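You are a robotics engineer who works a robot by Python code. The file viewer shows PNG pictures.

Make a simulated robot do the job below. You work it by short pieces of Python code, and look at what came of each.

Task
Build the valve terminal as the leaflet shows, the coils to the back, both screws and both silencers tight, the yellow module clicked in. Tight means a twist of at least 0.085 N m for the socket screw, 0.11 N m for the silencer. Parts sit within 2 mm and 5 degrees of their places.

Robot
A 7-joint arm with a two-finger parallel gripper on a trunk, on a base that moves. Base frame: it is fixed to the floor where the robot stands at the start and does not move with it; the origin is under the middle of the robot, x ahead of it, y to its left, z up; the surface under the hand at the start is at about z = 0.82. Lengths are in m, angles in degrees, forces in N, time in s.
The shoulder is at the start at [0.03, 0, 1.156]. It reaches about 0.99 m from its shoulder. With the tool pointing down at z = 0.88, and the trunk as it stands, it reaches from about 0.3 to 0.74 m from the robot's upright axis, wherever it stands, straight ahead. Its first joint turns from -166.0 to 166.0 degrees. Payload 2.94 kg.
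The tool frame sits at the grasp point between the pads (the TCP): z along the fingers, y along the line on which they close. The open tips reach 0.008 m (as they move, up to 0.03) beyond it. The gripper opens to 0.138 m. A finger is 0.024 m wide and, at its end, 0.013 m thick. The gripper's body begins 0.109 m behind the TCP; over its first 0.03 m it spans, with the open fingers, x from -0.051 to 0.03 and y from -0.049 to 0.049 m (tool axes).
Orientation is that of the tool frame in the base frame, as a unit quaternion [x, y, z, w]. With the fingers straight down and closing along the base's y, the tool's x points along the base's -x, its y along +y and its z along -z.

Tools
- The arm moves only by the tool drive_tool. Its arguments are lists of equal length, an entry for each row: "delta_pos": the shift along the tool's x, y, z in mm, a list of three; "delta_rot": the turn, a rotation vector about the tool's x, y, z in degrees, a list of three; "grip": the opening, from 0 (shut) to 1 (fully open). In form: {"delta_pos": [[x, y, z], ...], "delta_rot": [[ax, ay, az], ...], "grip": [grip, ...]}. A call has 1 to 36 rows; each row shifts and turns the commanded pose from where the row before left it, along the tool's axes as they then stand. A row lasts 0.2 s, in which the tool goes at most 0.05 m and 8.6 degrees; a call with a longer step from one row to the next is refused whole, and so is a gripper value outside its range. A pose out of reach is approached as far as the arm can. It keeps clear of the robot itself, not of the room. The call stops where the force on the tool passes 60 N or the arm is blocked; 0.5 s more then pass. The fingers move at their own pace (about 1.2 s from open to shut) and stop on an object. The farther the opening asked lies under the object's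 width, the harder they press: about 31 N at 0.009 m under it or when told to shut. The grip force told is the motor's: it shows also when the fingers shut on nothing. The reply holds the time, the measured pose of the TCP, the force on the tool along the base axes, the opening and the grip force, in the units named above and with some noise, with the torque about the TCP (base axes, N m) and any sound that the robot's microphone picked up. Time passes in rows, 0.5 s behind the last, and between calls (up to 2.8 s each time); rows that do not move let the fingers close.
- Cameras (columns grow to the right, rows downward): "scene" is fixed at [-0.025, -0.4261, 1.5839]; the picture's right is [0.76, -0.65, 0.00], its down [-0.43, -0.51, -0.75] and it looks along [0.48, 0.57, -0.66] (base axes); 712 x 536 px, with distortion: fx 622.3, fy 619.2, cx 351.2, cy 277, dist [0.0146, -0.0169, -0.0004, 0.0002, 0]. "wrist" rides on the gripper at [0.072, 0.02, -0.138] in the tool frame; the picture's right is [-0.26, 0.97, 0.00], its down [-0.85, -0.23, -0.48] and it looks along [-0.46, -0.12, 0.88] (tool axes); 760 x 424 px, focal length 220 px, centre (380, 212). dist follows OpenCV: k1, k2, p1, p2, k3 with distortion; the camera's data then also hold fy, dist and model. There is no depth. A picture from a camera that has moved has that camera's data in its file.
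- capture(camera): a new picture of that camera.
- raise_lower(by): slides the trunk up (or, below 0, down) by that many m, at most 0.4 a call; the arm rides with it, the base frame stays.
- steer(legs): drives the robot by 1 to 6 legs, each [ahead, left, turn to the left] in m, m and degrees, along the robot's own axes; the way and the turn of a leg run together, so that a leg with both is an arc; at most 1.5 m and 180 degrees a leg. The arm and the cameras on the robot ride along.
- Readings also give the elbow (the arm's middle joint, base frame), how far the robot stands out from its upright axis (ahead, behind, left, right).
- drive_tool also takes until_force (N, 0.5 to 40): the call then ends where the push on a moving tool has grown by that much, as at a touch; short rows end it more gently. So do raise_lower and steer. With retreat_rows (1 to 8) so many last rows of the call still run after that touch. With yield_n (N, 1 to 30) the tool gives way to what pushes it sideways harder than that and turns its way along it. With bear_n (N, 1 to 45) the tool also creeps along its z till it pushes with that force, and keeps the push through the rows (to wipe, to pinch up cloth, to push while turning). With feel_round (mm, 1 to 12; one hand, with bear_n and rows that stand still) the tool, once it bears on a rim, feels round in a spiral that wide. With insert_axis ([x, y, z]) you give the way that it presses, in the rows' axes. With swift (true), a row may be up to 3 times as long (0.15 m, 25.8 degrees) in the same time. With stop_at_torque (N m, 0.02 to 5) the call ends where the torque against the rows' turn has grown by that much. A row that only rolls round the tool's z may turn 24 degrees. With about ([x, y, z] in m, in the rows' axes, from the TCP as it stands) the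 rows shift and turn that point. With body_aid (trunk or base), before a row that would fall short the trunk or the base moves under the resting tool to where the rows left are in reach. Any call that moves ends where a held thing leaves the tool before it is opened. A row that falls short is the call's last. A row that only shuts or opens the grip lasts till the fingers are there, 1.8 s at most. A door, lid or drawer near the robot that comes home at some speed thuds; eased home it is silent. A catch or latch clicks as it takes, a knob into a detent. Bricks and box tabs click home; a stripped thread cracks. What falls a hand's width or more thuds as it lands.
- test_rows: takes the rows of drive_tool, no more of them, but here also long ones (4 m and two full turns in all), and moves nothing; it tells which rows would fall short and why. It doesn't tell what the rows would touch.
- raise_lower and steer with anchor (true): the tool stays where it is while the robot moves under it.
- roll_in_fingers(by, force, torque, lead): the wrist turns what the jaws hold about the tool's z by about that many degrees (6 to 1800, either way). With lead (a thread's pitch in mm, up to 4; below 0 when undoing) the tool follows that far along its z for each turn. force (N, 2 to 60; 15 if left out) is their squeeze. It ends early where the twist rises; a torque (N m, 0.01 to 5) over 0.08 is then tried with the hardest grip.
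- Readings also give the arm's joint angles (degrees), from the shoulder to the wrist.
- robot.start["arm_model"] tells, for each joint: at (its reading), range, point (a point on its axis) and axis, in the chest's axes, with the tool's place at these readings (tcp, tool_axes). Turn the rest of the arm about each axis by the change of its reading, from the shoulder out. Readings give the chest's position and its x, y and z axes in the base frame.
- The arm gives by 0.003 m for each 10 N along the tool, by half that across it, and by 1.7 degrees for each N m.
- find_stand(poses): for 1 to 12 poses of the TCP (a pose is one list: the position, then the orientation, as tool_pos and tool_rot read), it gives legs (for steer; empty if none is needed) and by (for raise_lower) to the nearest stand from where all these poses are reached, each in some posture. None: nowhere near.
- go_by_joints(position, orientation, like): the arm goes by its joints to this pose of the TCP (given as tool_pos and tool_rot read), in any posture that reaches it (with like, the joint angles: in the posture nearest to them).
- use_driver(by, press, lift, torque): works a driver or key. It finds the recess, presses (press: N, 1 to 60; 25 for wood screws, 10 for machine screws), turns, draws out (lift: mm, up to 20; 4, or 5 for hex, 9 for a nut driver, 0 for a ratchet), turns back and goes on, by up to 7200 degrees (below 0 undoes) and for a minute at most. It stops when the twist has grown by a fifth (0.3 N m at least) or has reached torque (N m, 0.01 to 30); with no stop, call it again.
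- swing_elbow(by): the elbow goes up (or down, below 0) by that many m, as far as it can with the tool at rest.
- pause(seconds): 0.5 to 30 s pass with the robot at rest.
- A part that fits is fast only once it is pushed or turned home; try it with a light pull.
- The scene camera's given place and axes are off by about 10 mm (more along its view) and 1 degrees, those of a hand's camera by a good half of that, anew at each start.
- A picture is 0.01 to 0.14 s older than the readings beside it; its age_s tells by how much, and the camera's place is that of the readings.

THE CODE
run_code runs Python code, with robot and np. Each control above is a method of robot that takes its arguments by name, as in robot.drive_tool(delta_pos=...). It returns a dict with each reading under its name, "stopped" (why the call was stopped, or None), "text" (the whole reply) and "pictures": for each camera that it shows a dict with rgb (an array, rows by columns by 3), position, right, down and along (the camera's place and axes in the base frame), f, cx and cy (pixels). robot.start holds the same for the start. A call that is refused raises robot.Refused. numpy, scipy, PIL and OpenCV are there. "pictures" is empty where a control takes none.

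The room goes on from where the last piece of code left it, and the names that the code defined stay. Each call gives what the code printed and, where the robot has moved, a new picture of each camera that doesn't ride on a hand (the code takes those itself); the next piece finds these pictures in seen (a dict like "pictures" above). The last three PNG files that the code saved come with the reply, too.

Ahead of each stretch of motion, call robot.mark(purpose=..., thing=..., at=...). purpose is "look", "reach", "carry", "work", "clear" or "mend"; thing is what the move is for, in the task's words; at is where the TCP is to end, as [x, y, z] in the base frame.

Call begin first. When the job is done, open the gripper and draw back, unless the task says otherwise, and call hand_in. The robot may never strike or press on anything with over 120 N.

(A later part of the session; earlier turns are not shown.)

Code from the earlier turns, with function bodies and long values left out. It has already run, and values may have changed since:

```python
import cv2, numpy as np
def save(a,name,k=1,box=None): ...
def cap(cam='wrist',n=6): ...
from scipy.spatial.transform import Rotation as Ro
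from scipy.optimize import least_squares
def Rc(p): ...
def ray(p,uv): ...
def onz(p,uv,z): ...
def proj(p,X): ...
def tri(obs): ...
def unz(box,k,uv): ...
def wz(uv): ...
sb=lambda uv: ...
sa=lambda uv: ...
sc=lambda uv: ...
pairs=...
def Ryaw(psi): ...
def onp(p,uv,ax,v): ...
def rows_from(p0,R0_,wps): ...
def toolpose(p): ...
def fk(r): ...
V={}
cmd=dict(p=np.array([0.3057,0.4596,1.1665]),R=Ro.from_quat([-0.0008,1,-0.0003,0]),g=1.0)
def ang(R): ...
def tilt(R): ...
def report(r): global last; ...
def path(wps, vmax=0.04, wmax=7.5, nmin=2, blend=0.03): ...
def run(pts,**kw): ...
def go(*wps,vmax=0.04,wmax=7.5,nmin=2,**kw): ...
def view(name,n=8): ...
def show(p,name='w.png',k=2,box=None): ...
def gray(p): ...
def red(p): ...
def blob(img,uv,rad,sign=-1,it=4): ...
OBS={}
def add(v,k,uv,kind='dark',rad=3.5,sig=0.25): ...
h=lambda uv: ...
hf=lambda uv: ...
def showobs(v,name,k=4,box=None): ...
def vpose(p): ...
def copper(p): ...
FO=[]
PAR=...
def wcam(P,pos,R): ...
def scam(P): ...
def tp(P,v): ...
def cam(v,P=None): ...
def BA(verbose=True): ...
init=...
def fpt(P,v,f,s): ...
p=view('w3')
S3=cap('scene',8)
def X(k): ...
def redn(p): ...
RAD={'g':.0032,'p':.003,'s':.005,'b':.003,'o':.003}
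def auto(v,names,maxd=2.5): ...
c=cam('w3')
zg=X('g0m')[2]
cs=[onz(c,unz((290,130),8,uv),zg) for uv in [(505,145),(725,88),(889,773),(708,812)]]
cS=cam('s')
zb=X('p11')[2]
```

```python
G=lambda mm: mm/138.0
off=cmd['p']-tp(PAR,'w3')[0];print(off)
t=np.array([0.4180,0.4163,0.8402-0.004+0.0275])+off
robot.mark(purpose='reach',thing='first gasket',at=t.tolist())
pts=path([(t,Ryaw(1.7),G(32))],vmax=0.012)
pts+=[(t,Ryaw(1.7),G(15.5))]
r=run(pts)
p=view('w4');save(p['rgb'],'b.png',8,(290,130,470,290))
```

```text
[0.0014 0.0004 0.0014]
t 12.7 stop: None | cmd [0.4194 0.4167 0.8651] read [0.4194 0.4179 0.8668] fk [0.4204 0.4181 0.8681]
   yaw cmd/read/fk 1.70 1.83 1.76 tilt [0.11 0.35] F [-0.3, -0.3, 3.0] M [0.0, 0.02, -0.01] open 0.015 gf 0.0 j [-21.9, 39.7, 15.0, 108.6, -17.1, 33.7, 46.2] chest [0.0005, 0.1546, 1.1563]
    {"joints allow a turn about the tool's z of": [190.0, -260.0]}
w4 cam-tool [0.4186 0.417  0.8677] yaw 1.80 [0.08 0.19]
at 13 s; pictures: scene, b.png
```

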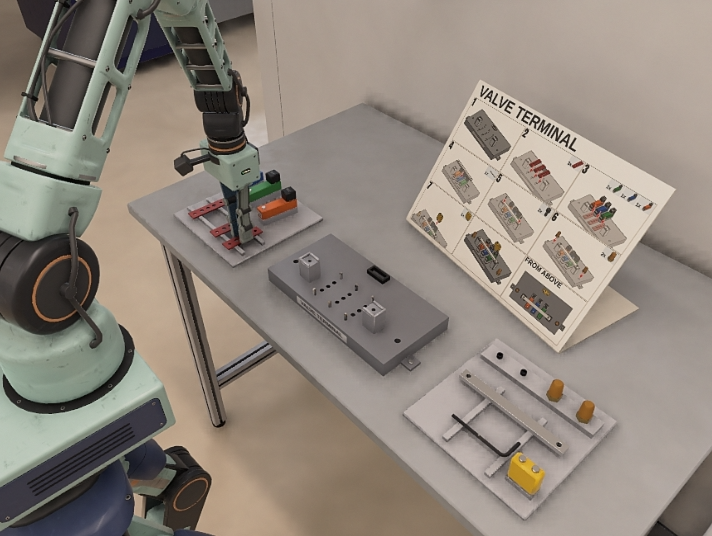

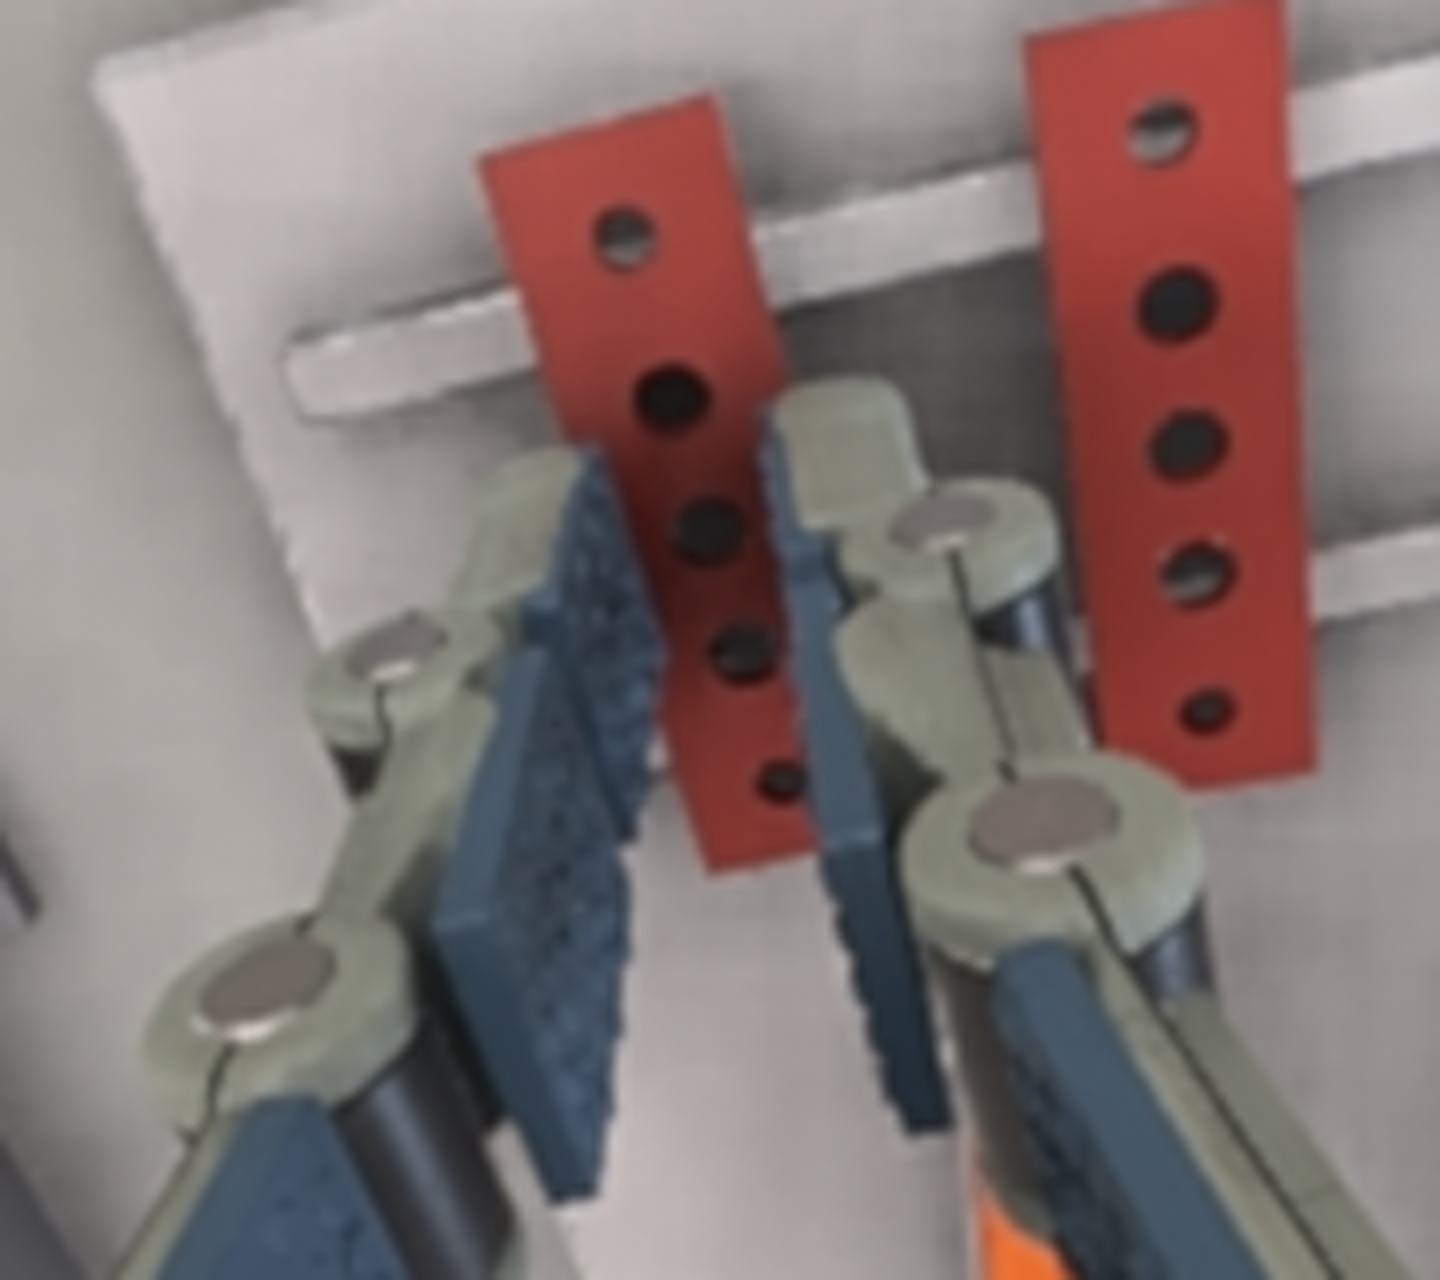

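```python
def pnp(v,names,maxd=4):
    PAR['d_'+v]=np.zeros(6)
    for it in range(2):
        import io,contextlib
        with contextlib.redirect_stdout(io.StringIO()): auto(v,names,maxd if it==0 else 1.0)
        ks=[k for k in names if (v,k) in OBS]
        def res(d):
            P=dict(PAR);P['d_'+v]=d
            e=(proj(cam(v,P),np.array([X(k) for k in ks]))-np.array([OBS[(v,k)][0] for k in ks])).ravel()/0.2
            return np.r_[e/(1+(e/2)**2)**0.35,d[:3]/0.0015,d[3:]/0.0015]
        s=least_squares(res,PAR['d_'+v],x_scale=0.001);PAR['d_'+v]=s.x
    e=proj(cam(v),np.array([X(k) for k in ks]))-np.array([OBS[(v,k)][0] for k in ks])
    p,R=tp(PAR,v);print('pnp',v,len(ks),'of',len(names),'rms %.2f'%np.sqrt((e**2).mean()),'tool',p,'yaw %.2f'%ang(R)[2],tilt(R).round(2),'d',(s.x*1000).round(1))
    return p,R
pnp('w4','g1f g1m g1b g2f g2m g2b gbtn bbtn silL postL p00 p10 p20 p21'.split())
print(onz(cam('w4'),unz((290,130),8,(625,237)),0.8402),X('g0f'))
t=np.array([0.4190,0.4165,0.8630])
robot.mark(purpose='mend',thing='first gasket',at=t.tolist())
up=t+[0,0,0.008];Rr=Ryaw(1.7)
r=run([(up,Rr,G(15.5)),(up,Rr,G(15.5)),(up,Rr,G(30)),(t+[0,0,0.003],Rr,G(30)),(t,Rr,G(30)),(t,Rr,G(30))])
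p=view('w5');pnp('w5','g1f g1m g2f g2m g2b gbtn bbtn silL postL p00 p10 p20 p21'.split());save(p['rgb'],'b.png',6,(290,130,470,290))
```

```text
pnp w4 14 of 14 rms 0.09 tool [0.4177 0.4175 0.8675] yaw 1.83 [0.04 0.17] d [-1.5 -0.   0.1 -1.3  0.8  0.5]
[0.3882 0.4164 0.8402] [0.3884 0.4154 0.8402]
t 14.3 stop: None | cmd [0.419  0.4165 0.863 ] read [0.4185 0.4185 0.8627] fk [0.4187 0.4185 0.8632]
   yaw cmd/read/fk 1.70 1.83 1.83 tilt [-0.    0.23] F [0.1, -0.1, -0.5] M [-0.02, -0.01, 0.01] open 0.03 gf 0.0 j [-22.3, 40.2, 14.7, 108.7, -17.2, 33.2, 46.4] chest [0.0007, 0.1547, 1.1563]
    {"joints allow a turn about the tool's z of": [190.0, -260.0]}
w5 cam-tool [0.4175 0.4178 0.863 ] yaw 1.75 [-0.04  0.16]
pnp w5 12 of 13 rms 0.10 tool [0.4168 0.418  0.863 ] yaw 1.82 [-0.03  0.15] d [-1.3 -0.2  0.  -0.3  0.1  0.4]
at 14 s; pictures: scene, b.png
```

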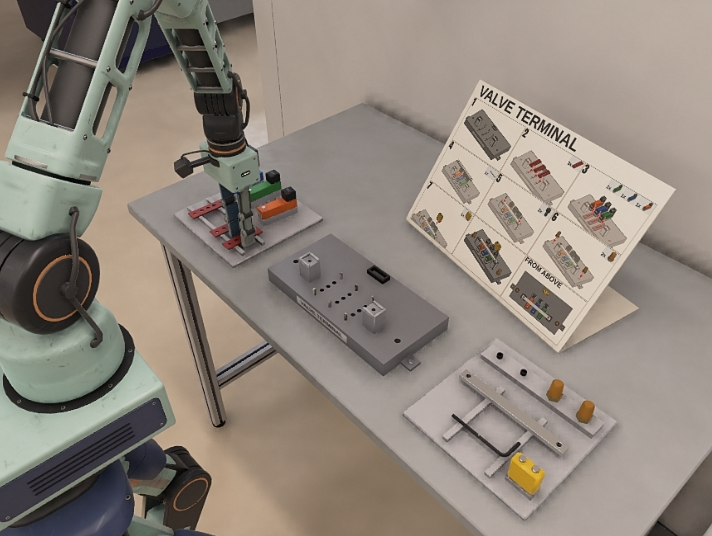

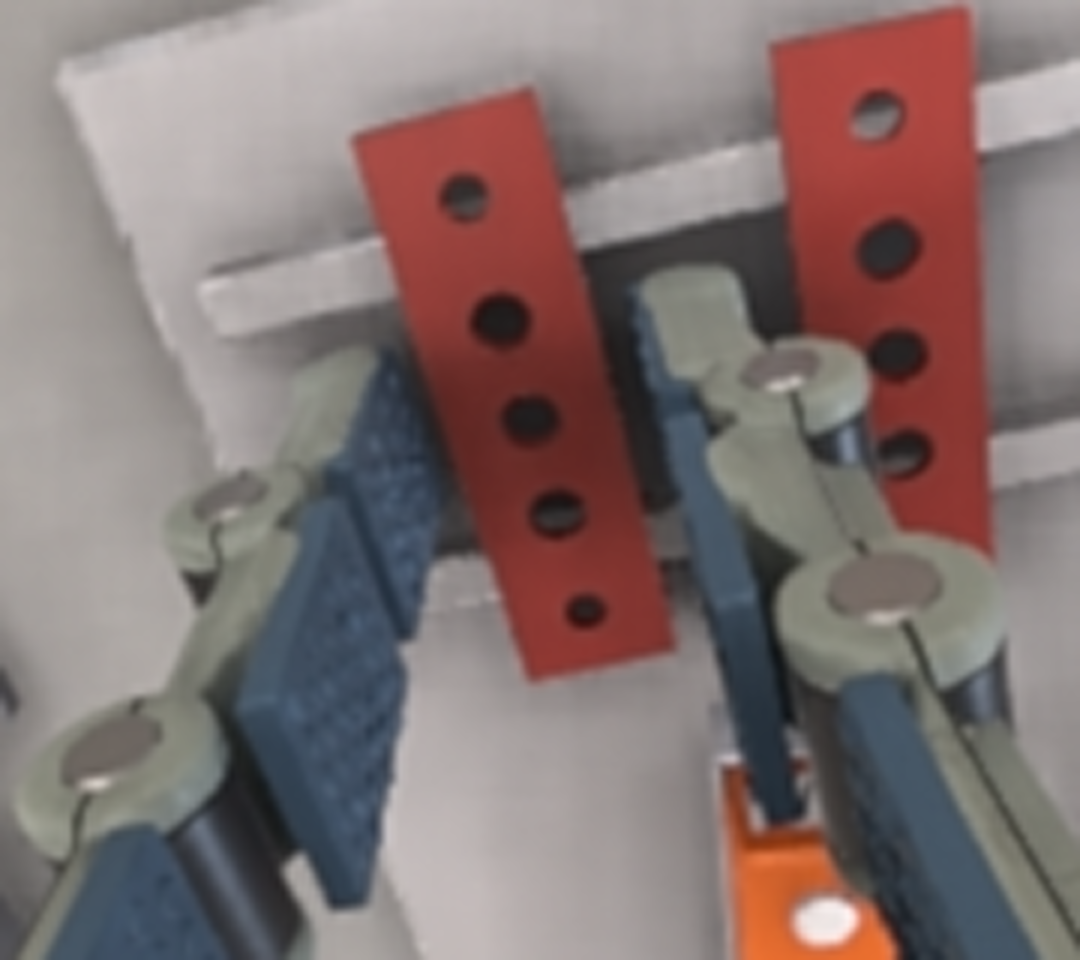

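```python
t=cmd['p']+[0.0005,-0.0005,-0.0008]
robot.mark(purpose='reach',thing='first gasket',at=t.tolist())
r=run([(t,Rr,G(26)),(t,Rr,G(15))])
if r['gripper_force']>3:
    tt=np.array([0.4506,0.1519,0.8508+0.030+0.0225])+[0.0015,0,0]
    robot.mark(purpose='carry',thing='first gasket',at=tt.tolist())
    r=go((t+[0,0,0.03],Rr,G(15)),(t+[0.003,-0.03,0.072],Rr,G(15)),([0.435,0.29,0.95],Rr,G(15)),([0.448,0.185,0.945],Rr,G(15)),(tt+[0,0.006,0.022],Rr,G(15)),(tt,Ryaw(1.6),G(15)),vmax=0.035)
    p=view('w6');show(p);save(p['rgb'],'b.png',8,(290,130,470,290))
```

```text
t 15.5 stop: None | cmd [0.4195 0.416  0.8622] read [0.4198 0.4177 0.8622] fk [0.42   0.4173 0.8618]
   yaw cmd/read/fk 1.70 1.83 1.82 tilt [-0.    0.23] F [-1.0, -0.4, -1.7] M [0.0, 0.02, -0.04] open 0.0221 gf 18.0 j [-22.2, 40.4, 14.6, 108.6, -17.3, 33.1, 46.3] chest [0.0007, 0.1547, 1.1563]
    {"joints allow a turn about the tool's z of": [190.0, -250.0]}
t 18.4 stop: None | cmd [0.4521 0.1519 0.9033] read [0.4522 0.15   0.9032] fk [0.4534 0.1501 0.9039]
   yaw cmd/read/fk 1.60 1.83 1.84 tilt [ 0.01 -0.34] F [0.4, 0.3, -0.7] M [0.0, 0.0, -0.02] open 0.0221 gf 19.0 j [12.6, 30.1, 14.3, 118.3, -13.8, 33.1, 9.7] chest [0.0008, 0.1548, 1.1562]
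    {"joints allow a turn about the tool's z of": [230.0, -220.0]}
w6 cam-tool [0.4517 0.1497 0.9038] yaw 1.79 [-0.1  -0.33]
at 18 s; pictures: scene, w.png, b.png
```

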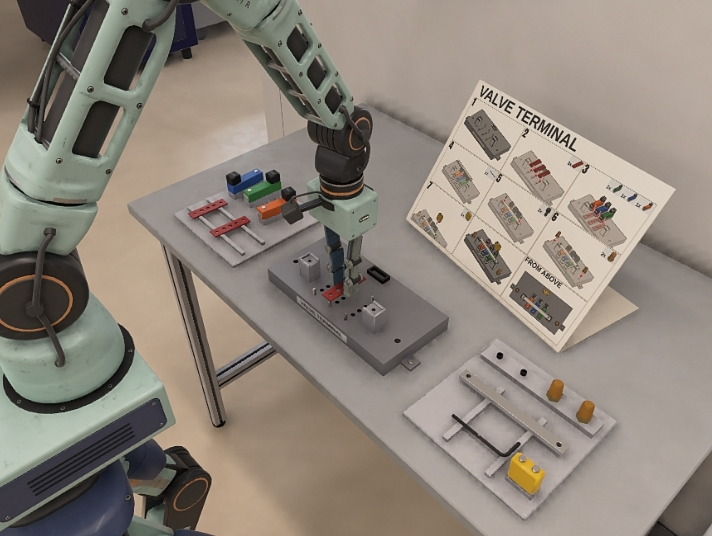

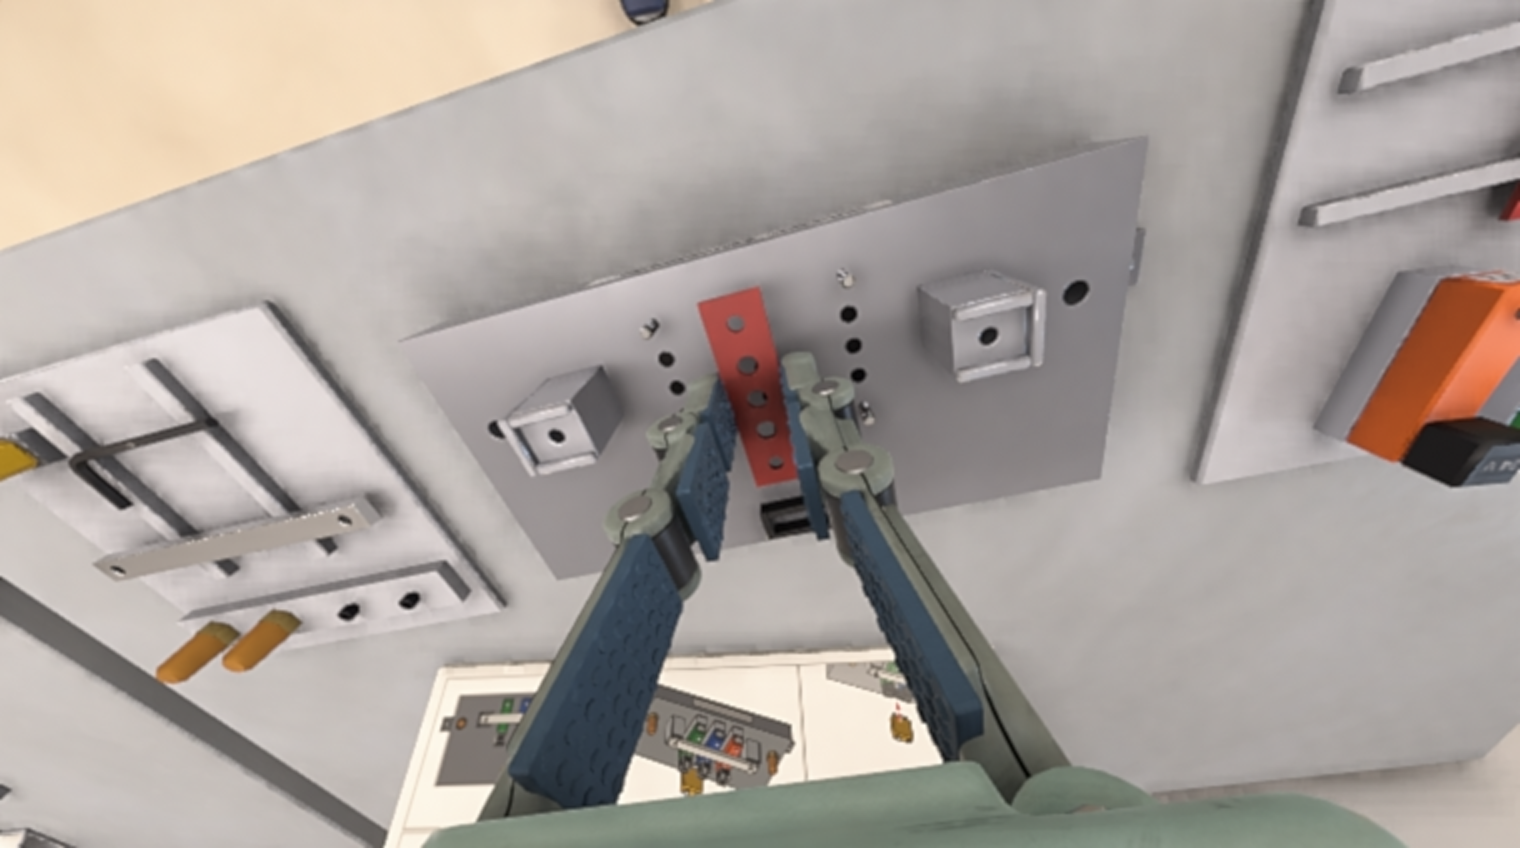

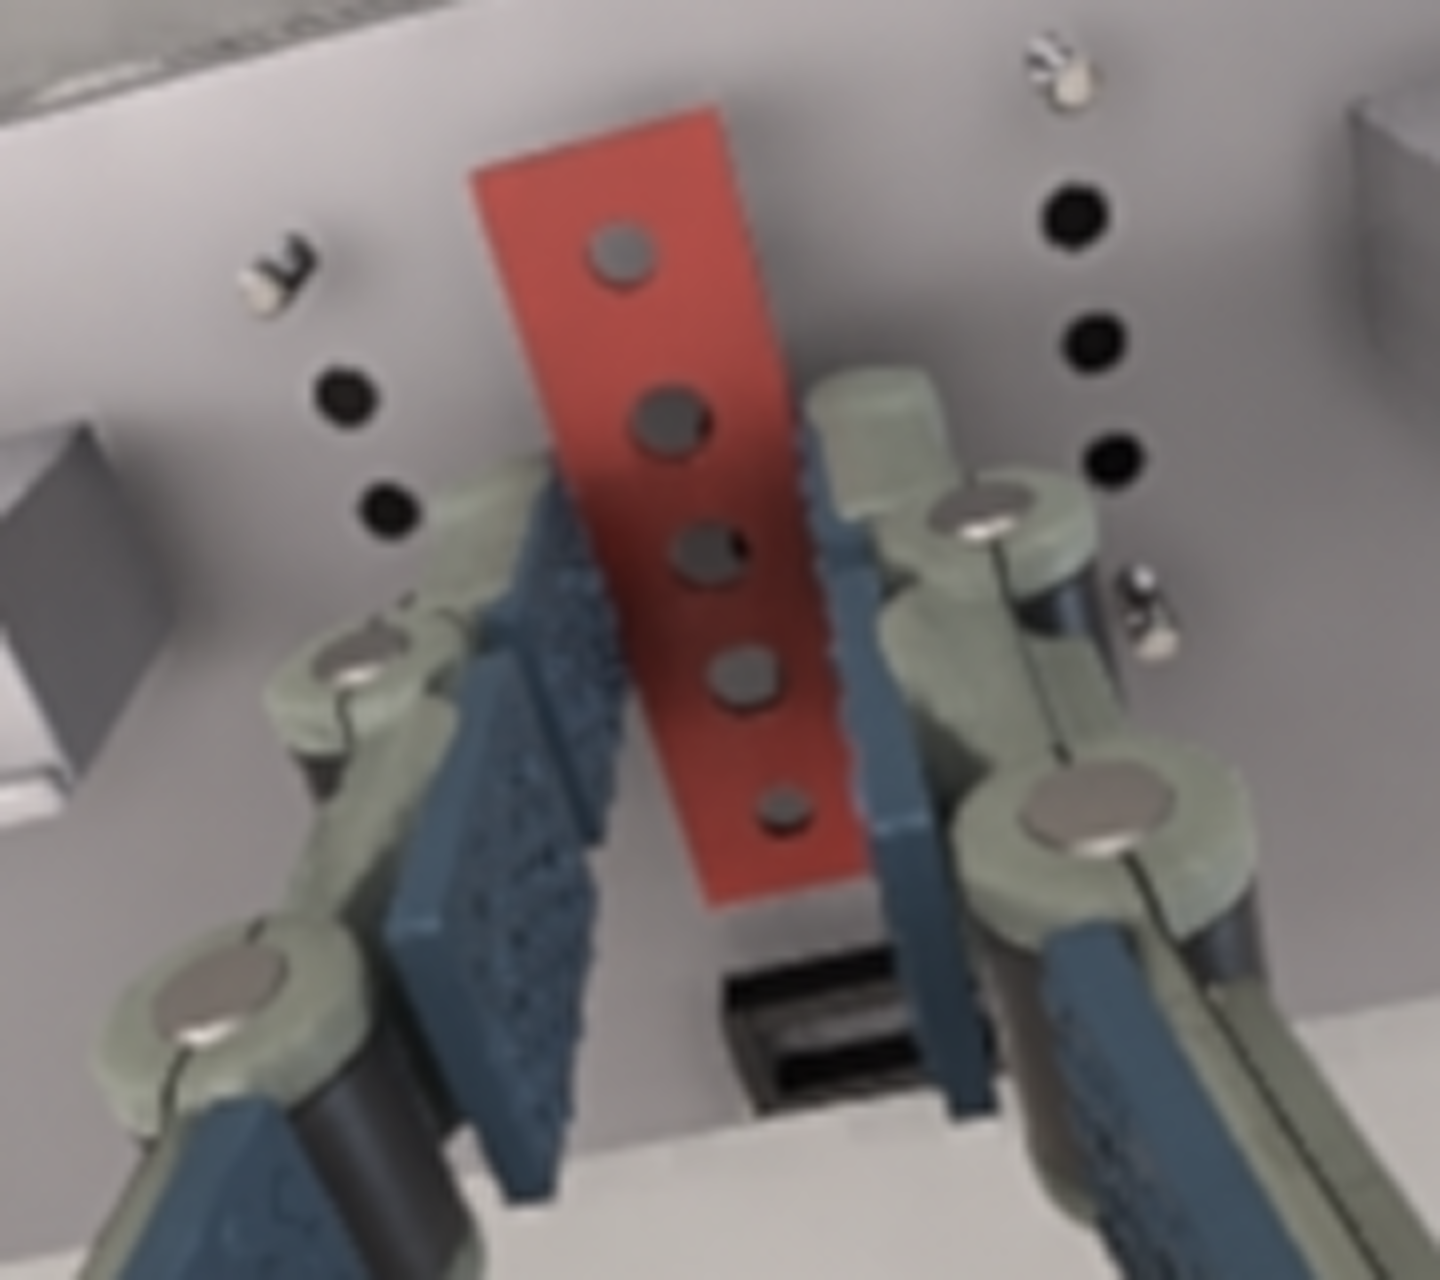

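```python
pnp('w6','silL postL postR p00 p01 p02 p20 p21 scr1 scr2'.split())
for k,uv in {'barL':(344,520),'barR':(117,571)}.items(): add('w6',k,h(uv),'raw',sig=0.8)
for k,uv in {'cBL':(1102,477),'cBR':(557,580),'cFR':(397,343),'tBR':(1203,484)}.items(): add('w6',k,h(uv),'raw',sig=0.8)
BA(False)
for k in PAR:
    if k[:2] in('X_','d_','wm','wf','e_'): print(k,(PAR[k]*1000).round(1))
def basefit():
    global BO,BY,BR
    ks=['p%d%d'%(i,j) for i in range(3) for j in range(3)]
    BO=np.mean([X(k) for k in ks],0);d=X('postL')-X('postR')+X('p01')-X('p21')+X('p00')-X('p20')
    BY=np.degrees(np.arctan2(-d[0],d[1]));BR=Ro.from_euler('z',BY,degrees=True);print('base',BO,BY)
basefit()
B=lambda x,y,z=0: BO+BR.apply(np.array([x,y,z])/1000)
iB=lambda p: (BR.inv().apply(np.array(p)-BO)*1000).round(2)
for k in 'postL postR silL cFL cBR'.split(): print(k,iB(X(k)))
print('silR',iB(onz(cam('s'),OBS[('s','silR')][0],BO[2])))
c=cam('w6');z8=lambda uv:unz((290,130),8,uv)
for uv,xy in (((262,292),(-30,-40)),((1071,87),(-30,40)),((1156,641),(30,40))):
    print(xy,[iB(onz(c,z8(uv),BO[2]+hh/1000)) for hh in (10,12,14)])
print('post',[iB(onz(c,z8(uv),BO[2])) for uv in ((88,423),(175,610),(1352,106))])
print('rim',[iB(onz(c,h(uv),BO[2]+.039)) for uv in ((952,305),(959,383),(1047,290),(1043,365),(571,403),(599,462))])
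us=np.array([blob(red(V['w6']),z8(uv),6.5) for uv in [(621,254),(671,421),(709,551),(745,678),(783,809)]])
def fitline(c,us,xs,z0):
    def res(q):
        d=np.array([np.cos(q[3]),np.sin(q[3]),q[4]]);return np.r_[(proj(c,q[:3]+np.outer(xs,d))-us).ravel()/0.15,q[4]/0.02,(q[2]-z0)/0.0005]
    s=least_squares(res,np.r_[onz(c,us[len(us)//2],z0),0,0],x_scale=0.001);print(s.fun.round(1));return s.x
p6,R6=tp(PAR,'w6');z0=p6[2]-0.022
q=fitline(c,us,np.array([-30,-14,0,14,30])/1000,z0);print('gasket',iB(q[:3]),np.degrees(q[3])-BY,np.degrees(q[4]),'tool',iB(p6),'in tool',R6.inv().apply(q[:3]-p6))
print([iB(onz(c,u,q[2])) for u in us])
save(V['w6']['rgb'],'b.png',10,(440,120,560,200))
```

```text
pnp w6 10 of 10 rms 0.09 tool [0.4506 0.1501 0.9036] yaw 1.84 [-0.02 -0.36] d [-1.6  0.2 -0.  -0.2  0.1  0.3]
cost 76.01299982770254 539
[('w0', 'cFR', [-0.9, -0.5]), ('w2', 'cFR', [-0.9, 1.1]), ('w2', 'bbtn', [-0.1, -0.8]), ('w6', 'tBR', [-1.2, -0.1]), ('w6', 'barR', [-0.1, -0.8]), ('w0', 'wtm-1', [-1.0, -0.3]), ('w0', 'wtp1', [1.4, -0.8]), ('w0', 'wtm1', [1.4, -0.8]), ('w0', 'wup-1', [1.0, 0.6]), ('w0', 'wum-1', [0.3, 1.0]), ('w0', 'wum1', [-1.0, 1.1]), ('w0', 'sk2-1', [-1.1, 0.3]), ('w2', 'sk1-1', [-0.9, 0.8]), ('w3', 'sb10', [-1.3, 0.2])]
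wm [-4.5 -0.9  9.1  0.7  2.5 -9.8]
wf [-3.]
d_w0 [ 0.5 -0.5  0.1 -0.6 -1.4 -0.7]
d_w1 [ 1.1 -0.2  0.1  0.6 -2.3  0.3]
d_w2 [-0.   0.2 -0.3 -0.9  0.6  0.4]
e_w0 [5.7]
e_w2 [27.2]
X_silL [447.9 282.  850.5]
X_postL [443.6 231.8 887.2]
X_postR [448.   71.5 887.2]
X_p00 [436.6 191.4 850.7]
X_p01 [450.7 191.8 850.6]
X_p02 [464.6 192.2 850.6]
X_p10 [437.7 151.3 850.6]
X_p11 [451.8 151.7 850.6]
X_p12 [465.7 152.1 850.6]
X_p20 [438.8 111.2 850.6]
X_p21 [452.8 111.7 850.6]
X_g0f [389.3 415.5 840.1]
X_g0b [449.  417.2 840.1]
X_g1f [390.5 464.5 840.1]
X_g1b [450.1 462.9 840.2]
X_g2f [388.  544.3 840.2]
X_obtn [487.7 442.1 865.4]
X_cFL [398.2 300.3 850.5]
X_cBL [546.2 304.5 850.6]
X_cBR [555.4   4.1 850.5]
X_cFR [406.5   0.5 850.5]
X_tBR [583.4 377.1 827.8]
X_tFR [366.2 371.5 827.8]
X_tFL [360.5 588.8 827.8]
X_p22 [466.8 112.  850.6]
X_g0m [419.  416.4 840.1]
X_g1m [420.2 463.7 840.2]
X_g2m [417.7 543.9 840.2]
X_g2b [447.6 543.4 840.1]
X_gbtn [499.4 509.8 865.4]
X_bbtn [550.8 561.7 865.4]
X_scr1 [ 559.2 -101.7  842.7]
X_scr2 [ 560.5 -146.9  842.7]
d_w3 [ 0.1  0.5  0.3  0.7 -0.3 -0.2]
e_w3 [27.2]
d_w4 [-0.6  0.   0.1 -0.9  0.5  0.5]
d_w5 [-0.4 -0.1  0.  -0.  -0.2  0.4]
d_w6 [-0.6  0.  -0.2 -0.5  0.2 -0.2]
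X_barL [491.4 -96.8 844.3]
X_barR [ 495.6 -257.9  844.3]
base [0.4517 0.1517 0.8506] 1.5599426142847015
postL [-5.91 80.22 36.62]
postR [ -5.89 -80.09  36.59]
silL [ -0.24 130.3   -0.09]
cFL [-49.42 149.95  -0.08]
cBR [  99.59 -150.38   -0.08]
silR [  -0.5  -130.69    0.  ]
(-30, -40) [array([-29.48, -41.2 ,  10.  ]), array([-29.93, -40.52,  12.  ]), array([-30.37, -39.84,  14.  ])]
(-30, 40) [array([-29.24,  40.46,  10.  ]), array([-29.69,  40.19,  12.  ]), array([-30.13,  39.92,  14.  ])]
(30, 40) [array([31.88, 40.34, 10.  ]), array([30.73, 40.07, 12.  ]), array([29.57, 39.81, 14.  ])]
post [array([-18.13, -68.69,   0.  ]), array([  5.77, -68.41,   0.  ]), array([-18.22,  68.86,   0.  ])]
rim [array([-20.13,  67.99,  39.  ]), array([ 8.19, 69.12, 39.  ]), array([-17.56,  97.24,  39.  ]), array([ 8.38, 97.25, 39.  ]), array([-18.08, -67.01,  39.  ]), array([  8.03, -67.78,  39.  ])]
[-0.   0.1 -0.1 -1.1  0.1  0.2 -0.1  1.6  0.1 -0.7 -0.7 -0.4]
gasket [ 0.41 -2.25 30.56] 0.22190442710139746 -0.782846268086315 tool [-0.1  -1.82 52.76] in tool [-0.0005 -0.0003  0.0222]
[array([-29.49,  -2.42,  30.56]), array([-13.4 ,  -2.35,  30.56]), array([ 0.39, -2.25, 30.56]), array([14.11, -2.12, 30.56]), array([30.25, -2.12, 30.56])]
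at 18 s; pictures: b.png
```

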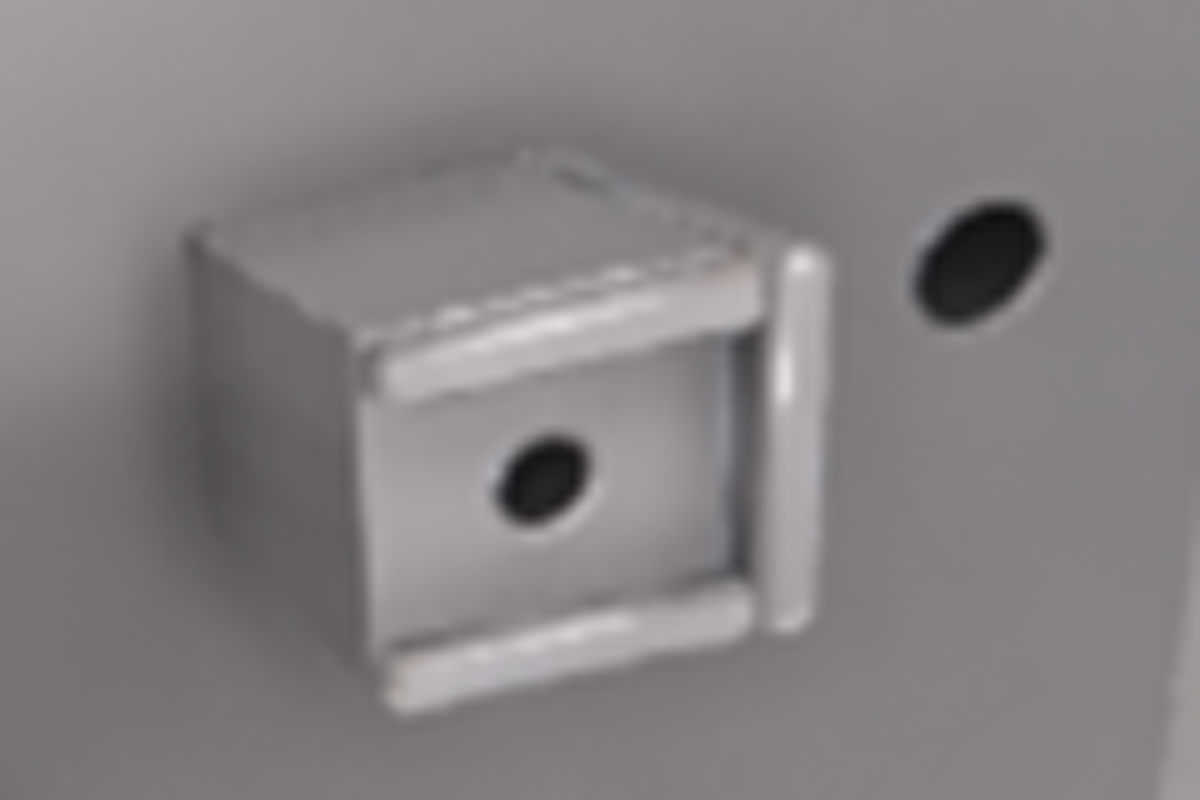

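```python
BL='silL silR postL postR p00 p01 p02 p10 p11 p12 p20 p21 p22 scr1 scr2'.split()
PAR['X_silR']=B(-0.1,-130.3,0)
held=dict(p=R6.inv().apply(q[:3]-p6),yaw=np.degrees(q[3])-ang(R6)[2])
nv=[6]
def look(names,show_=True,box=(290,130,470,290),k=6):
    nv[0]+=1;v='w%d'%nv[0];p=view(v);global cur,curv
    cur=pnp(v,names);curv=v
    if show_: save(p['rgb'],'b.png',k,box)
    print('  tool in base',iB(cur[0]),'held',iB(cur[0]+cur[1].apply(held['p'])),'held yaw %.2f'%(ang(cur[1])[2]+held['yaw']-BY),'cmd-actual',((cmd['p']-cur[0])*1000).round(1))
    return v
def aim(target,yaw=None):
    # commanded pose that brings the held point to target
    dy=0 if yaw is None else (yaw-(ang(cur[1])[2]+held['yaw'])+180)%360-180
    D=Ro.from_euler('z',dy,degrees=True)
    return cmd['p']+(np.array(target)-(D*cur[1]).apply(held['p'])-cur[0]),D*cmd['R']
cur=(p6,R6)
t,Rr=aim(B(0,0,16.5),BY)
robot.mark(purpose='carry',thing='first gasket',at=(t-[0,0,0.010]).tolist())
r=go((t,Rr,cmd['g']),vmax=0.01)
look('silL postL postR p00 p01 p02 p20 p21 scr1 scr2'.split())
```

```text
t 19.4 stop: None | cmd [0.4516 0.1541 0.8892] read [0.4506 0.1537 0.8905] fk [0.4519 0.1533 0.8905]
   yaw cmd/read/fk 1.38 1.26 1.36 tilt [0.34 0.  ] F [0.0, -0.1, -0.3] M [0.01, 0.01, 0.0] open 0.0221 gf 18.5 j [11.9, 31.6, 13.7, 118.9, -14.1, 30.7, 10.7] chest [0.0007, 0.1547, 1.1562]
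    {"joints allow a turn about the tool's z of": [230.0, -220.0]}
w7 cam-tool [0.4506 0.1525 0.8898] yaw 1.26 [0.22 0.1 ]
pnp w7 9 of 10 rms 0.05 tool [0.4506 0.1533 0.8903] yaw 1.33 [ 0.29 -0.  ] d [-0.3  0.1  0.  -0.6 -0.1  0.6]
  tool in base [-1.11  1.57 39.68] held [-0.48  1.27 17.49] held yaw -0.26 cmd-actual [ 1.1  0.9 -1. ]
at 19 s; pictures: scene, b.png
```

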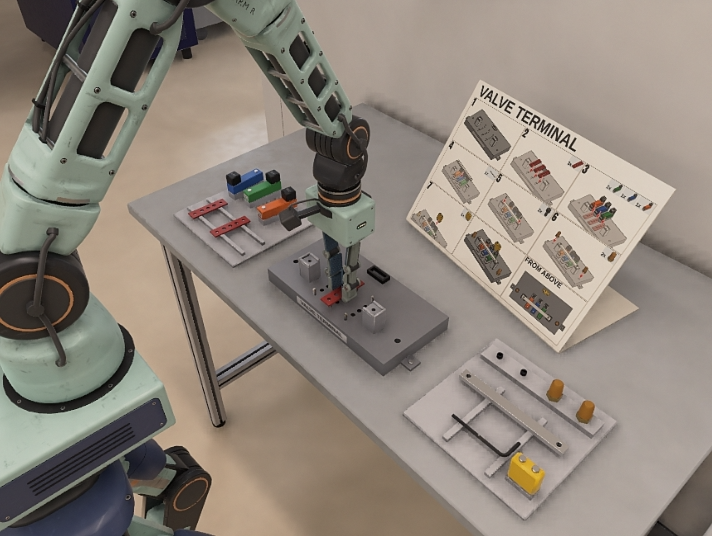

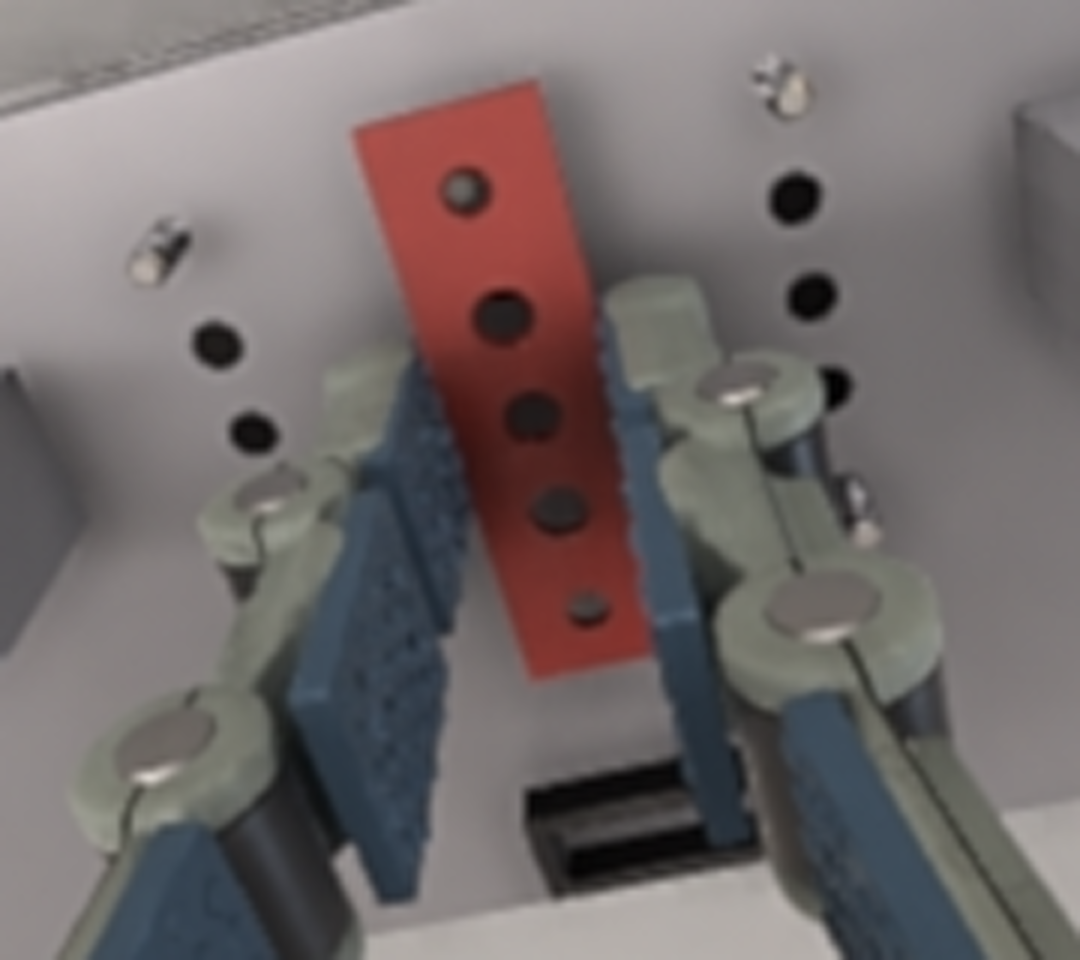

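```python
t,Rr=aim(B(-0.1,0.1,15.3),BY-0.1)
r=run([(t,Rr,cmd['g']),(t,Rr,cmd['g'])])
LM='silL postL postR p00 p01 p20 p21 scr1 scr2'.split()
look(LM)
```

```text
t 20.0 stop: None | cmd [0.452  0.153  0.8871] read [0.4523 0.1527 0.8873] fk [0.4535 0.1527 0.8879]
   yaw cmd/read/fk 1.54 1.38 1.32 tilt [0.23 0.  ] F [0.8, 0.6, 0.1] M [0.05, 0.03, -0.01] open 0.0221 gf 18.0 j [11.9, 32.1, 13.6, 118.6, -14.2, 30.5, 10.7] chest [0.0007, 0.1547, 1.1562]
    {"joints allow a turn about the tool's z of": [230.0, -220.0]}
w8 cam-tool [0.4505 0.1524 0.887 ] yaw 1.38 [ 0.16 -0.  ]
pnp w8 9 of 9 rms 0.05 tool [0.4513 0.1525 0.8874] yaw 1.35 [0.22 0.03] d [-0.5 -0.1  0.1  0.3  0.1 -0.1]
  tool in base [-0.41  0.77 36.79] held [ 0.2   0.49 14.59] held yaw -0.23 cmd-actual [ 0.7  0.5 -0.3]
at 20 s; pictures: scene, b.png
```

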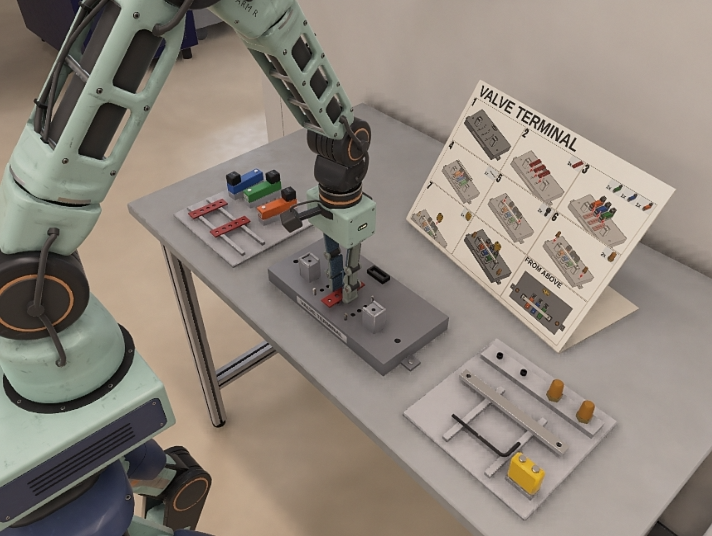

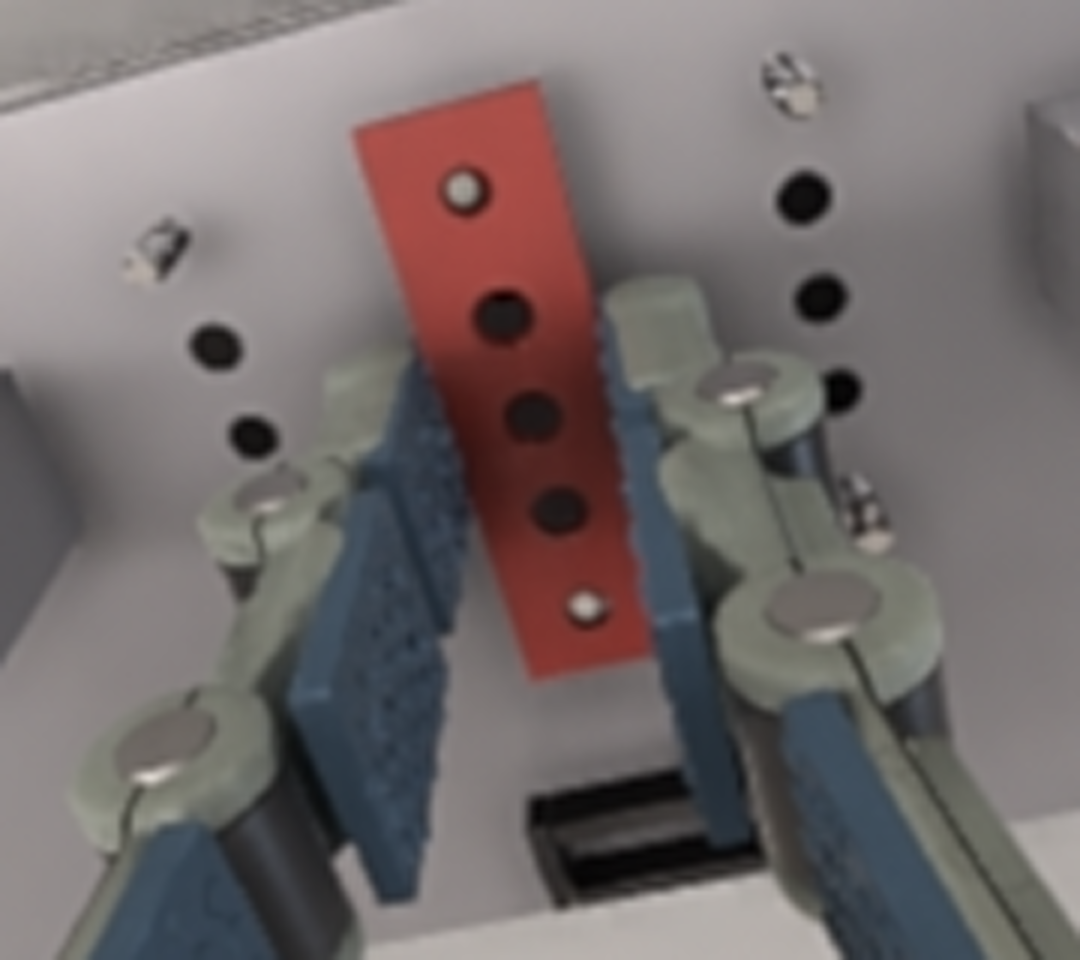

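```python
def line(t,R=None,n=5,g=None):
    R=R or cmd['R'];g=cmd['g'] if g is None else g;rv=(cmd['R'].inv()*R).as_rotvec()
    return [(cmd['p']+(np.array(t)-cmd['p'])*(i/n),cmd['R']*Ro.from_rotvec(rv*i/n),g) for i in range(1,n+1)]
t,Rr=aim(B(0.1,0.15,5.6))
r=run(line(t,Rr,5),until_force=4)
look(LM)
```

```text
t 21.8 stop: stopped in row 5: the force on the tool changed by as much as was asked; the commanded pose now lies on the row's line, as far along as the tool got | cmd [0.4529 0.1527 0.8794] read [0.4533 0.1528 0.8792] fk [0.4524 0.1526 0.8796]
   yaw cmd/read/fk 1.26 1.26 1.37 tilt [0.34 0.  ] F [1.7, -0.1, 0.9] M [0.0, -0.02, 0.0] open 0.0221 gf 18.2 j [11.5, 33.1, 13.1, 118.8, -14.6, 29.3, 11.0] chest [0.0007, 0.1547, 1.1562]
    {"joints allow a turn about the tool's z of": [230.0, -220.0], 'stopped in row 5': "the force on the tool changed by as much as was asked; the commanded pose now lies on the row's line, as far along as the tool got"}
w9 cam-tool [0.452  0.1519 0.8795] yaw 1.27 [0.17 0.04]
pnp w9 8 of 9 rms 0.06 tool [0.4511 0.1523 0.8793] yaw 1.32 [0.29 0.02] d [-1.5 -0.1 -0.1 -0.1 -0.4  0.3]
  tool in base [-0.59  0.58 28.71] held [0.04 0.29 6.51] held yaw -0.27 cmd-actual [1.7 0.4 0.1]
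at 22 s; pictures: scene, b.png
```

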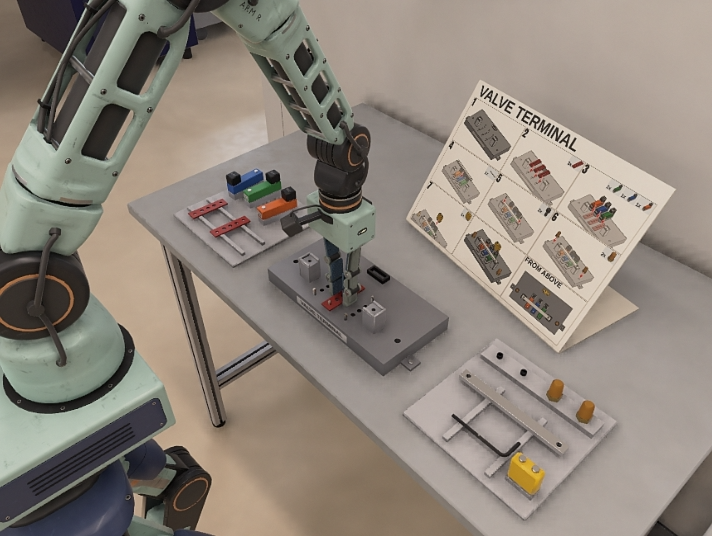

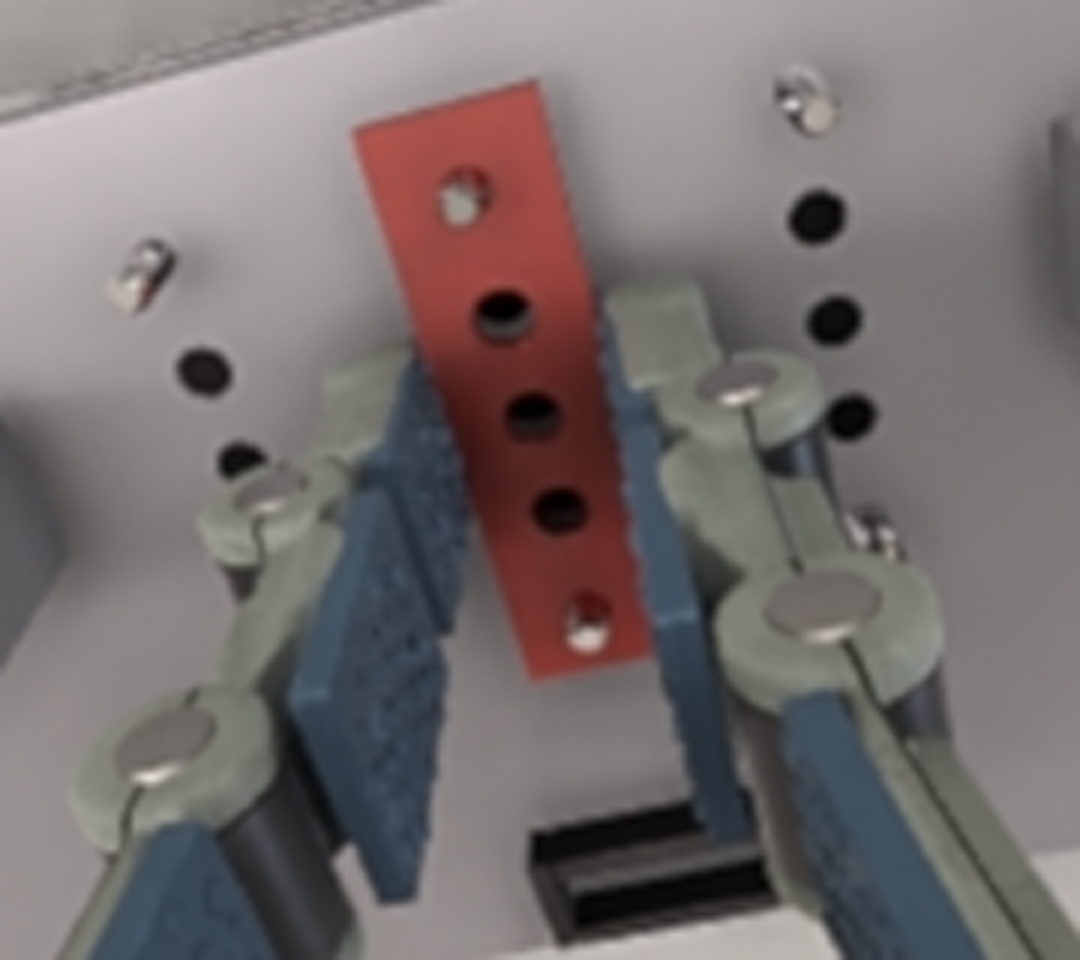

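```python
def ortho(v,x0,x1,y0,y1,z,res=0.0002,img=None):
    xs=np.arange(x1,x0,-res);ys=np.arange(y1,y0,-res);Y,Xx=np.meshgrid(ys,xs)
    uv=proj(cam(v),np.stack([Xx.ravel(),Y.ravel(),np.full(Xx.size,z)],1)).reshape(Xx.shape+(2,)).astype(np.float32)
    a=cv2.remap((V[v]['rgb'] if img is None else img).astype(np.float32),uv[...,0],uv[...,1],cv2.INTER_CUBIC);a=np.clip(a,0,255).astype(np.uint8).copy()
    for x in np.arange(np.ceil(x0*100),x1*100)/100:
        i=int(round((x1-x)/res));cv2.putText(a,'%d'%round(x*1000),(0,i),0,0.5,(0,0,255),1)
        for y in np.arange(np.ceil(y0*100),y1*100)/100:
            j=int(round((y1-y)/res));cv2.circle(a,(j,i),1,(0,255,255),-1)
    for y in np.arange(np.ceil(y0*100),y1*100)/100: cv2.putText(a,'%d'%round(y*1000),(int(round((y1-y)/res))-14,12),0,0.45,(0,0,255),1)
    return a
save(ortho('w4',0.365,0.50,0.39,0.59,0.839),'a.png')
save(ortho('w1',0.46,0.59,0.41,0.59,0.863),'b.png')
save(ortho('s',0.46,0.59,0.41,0.59,0.863),'c.png')
```

```text
at 22 s; pictures: a.png, b.png, c.png
```

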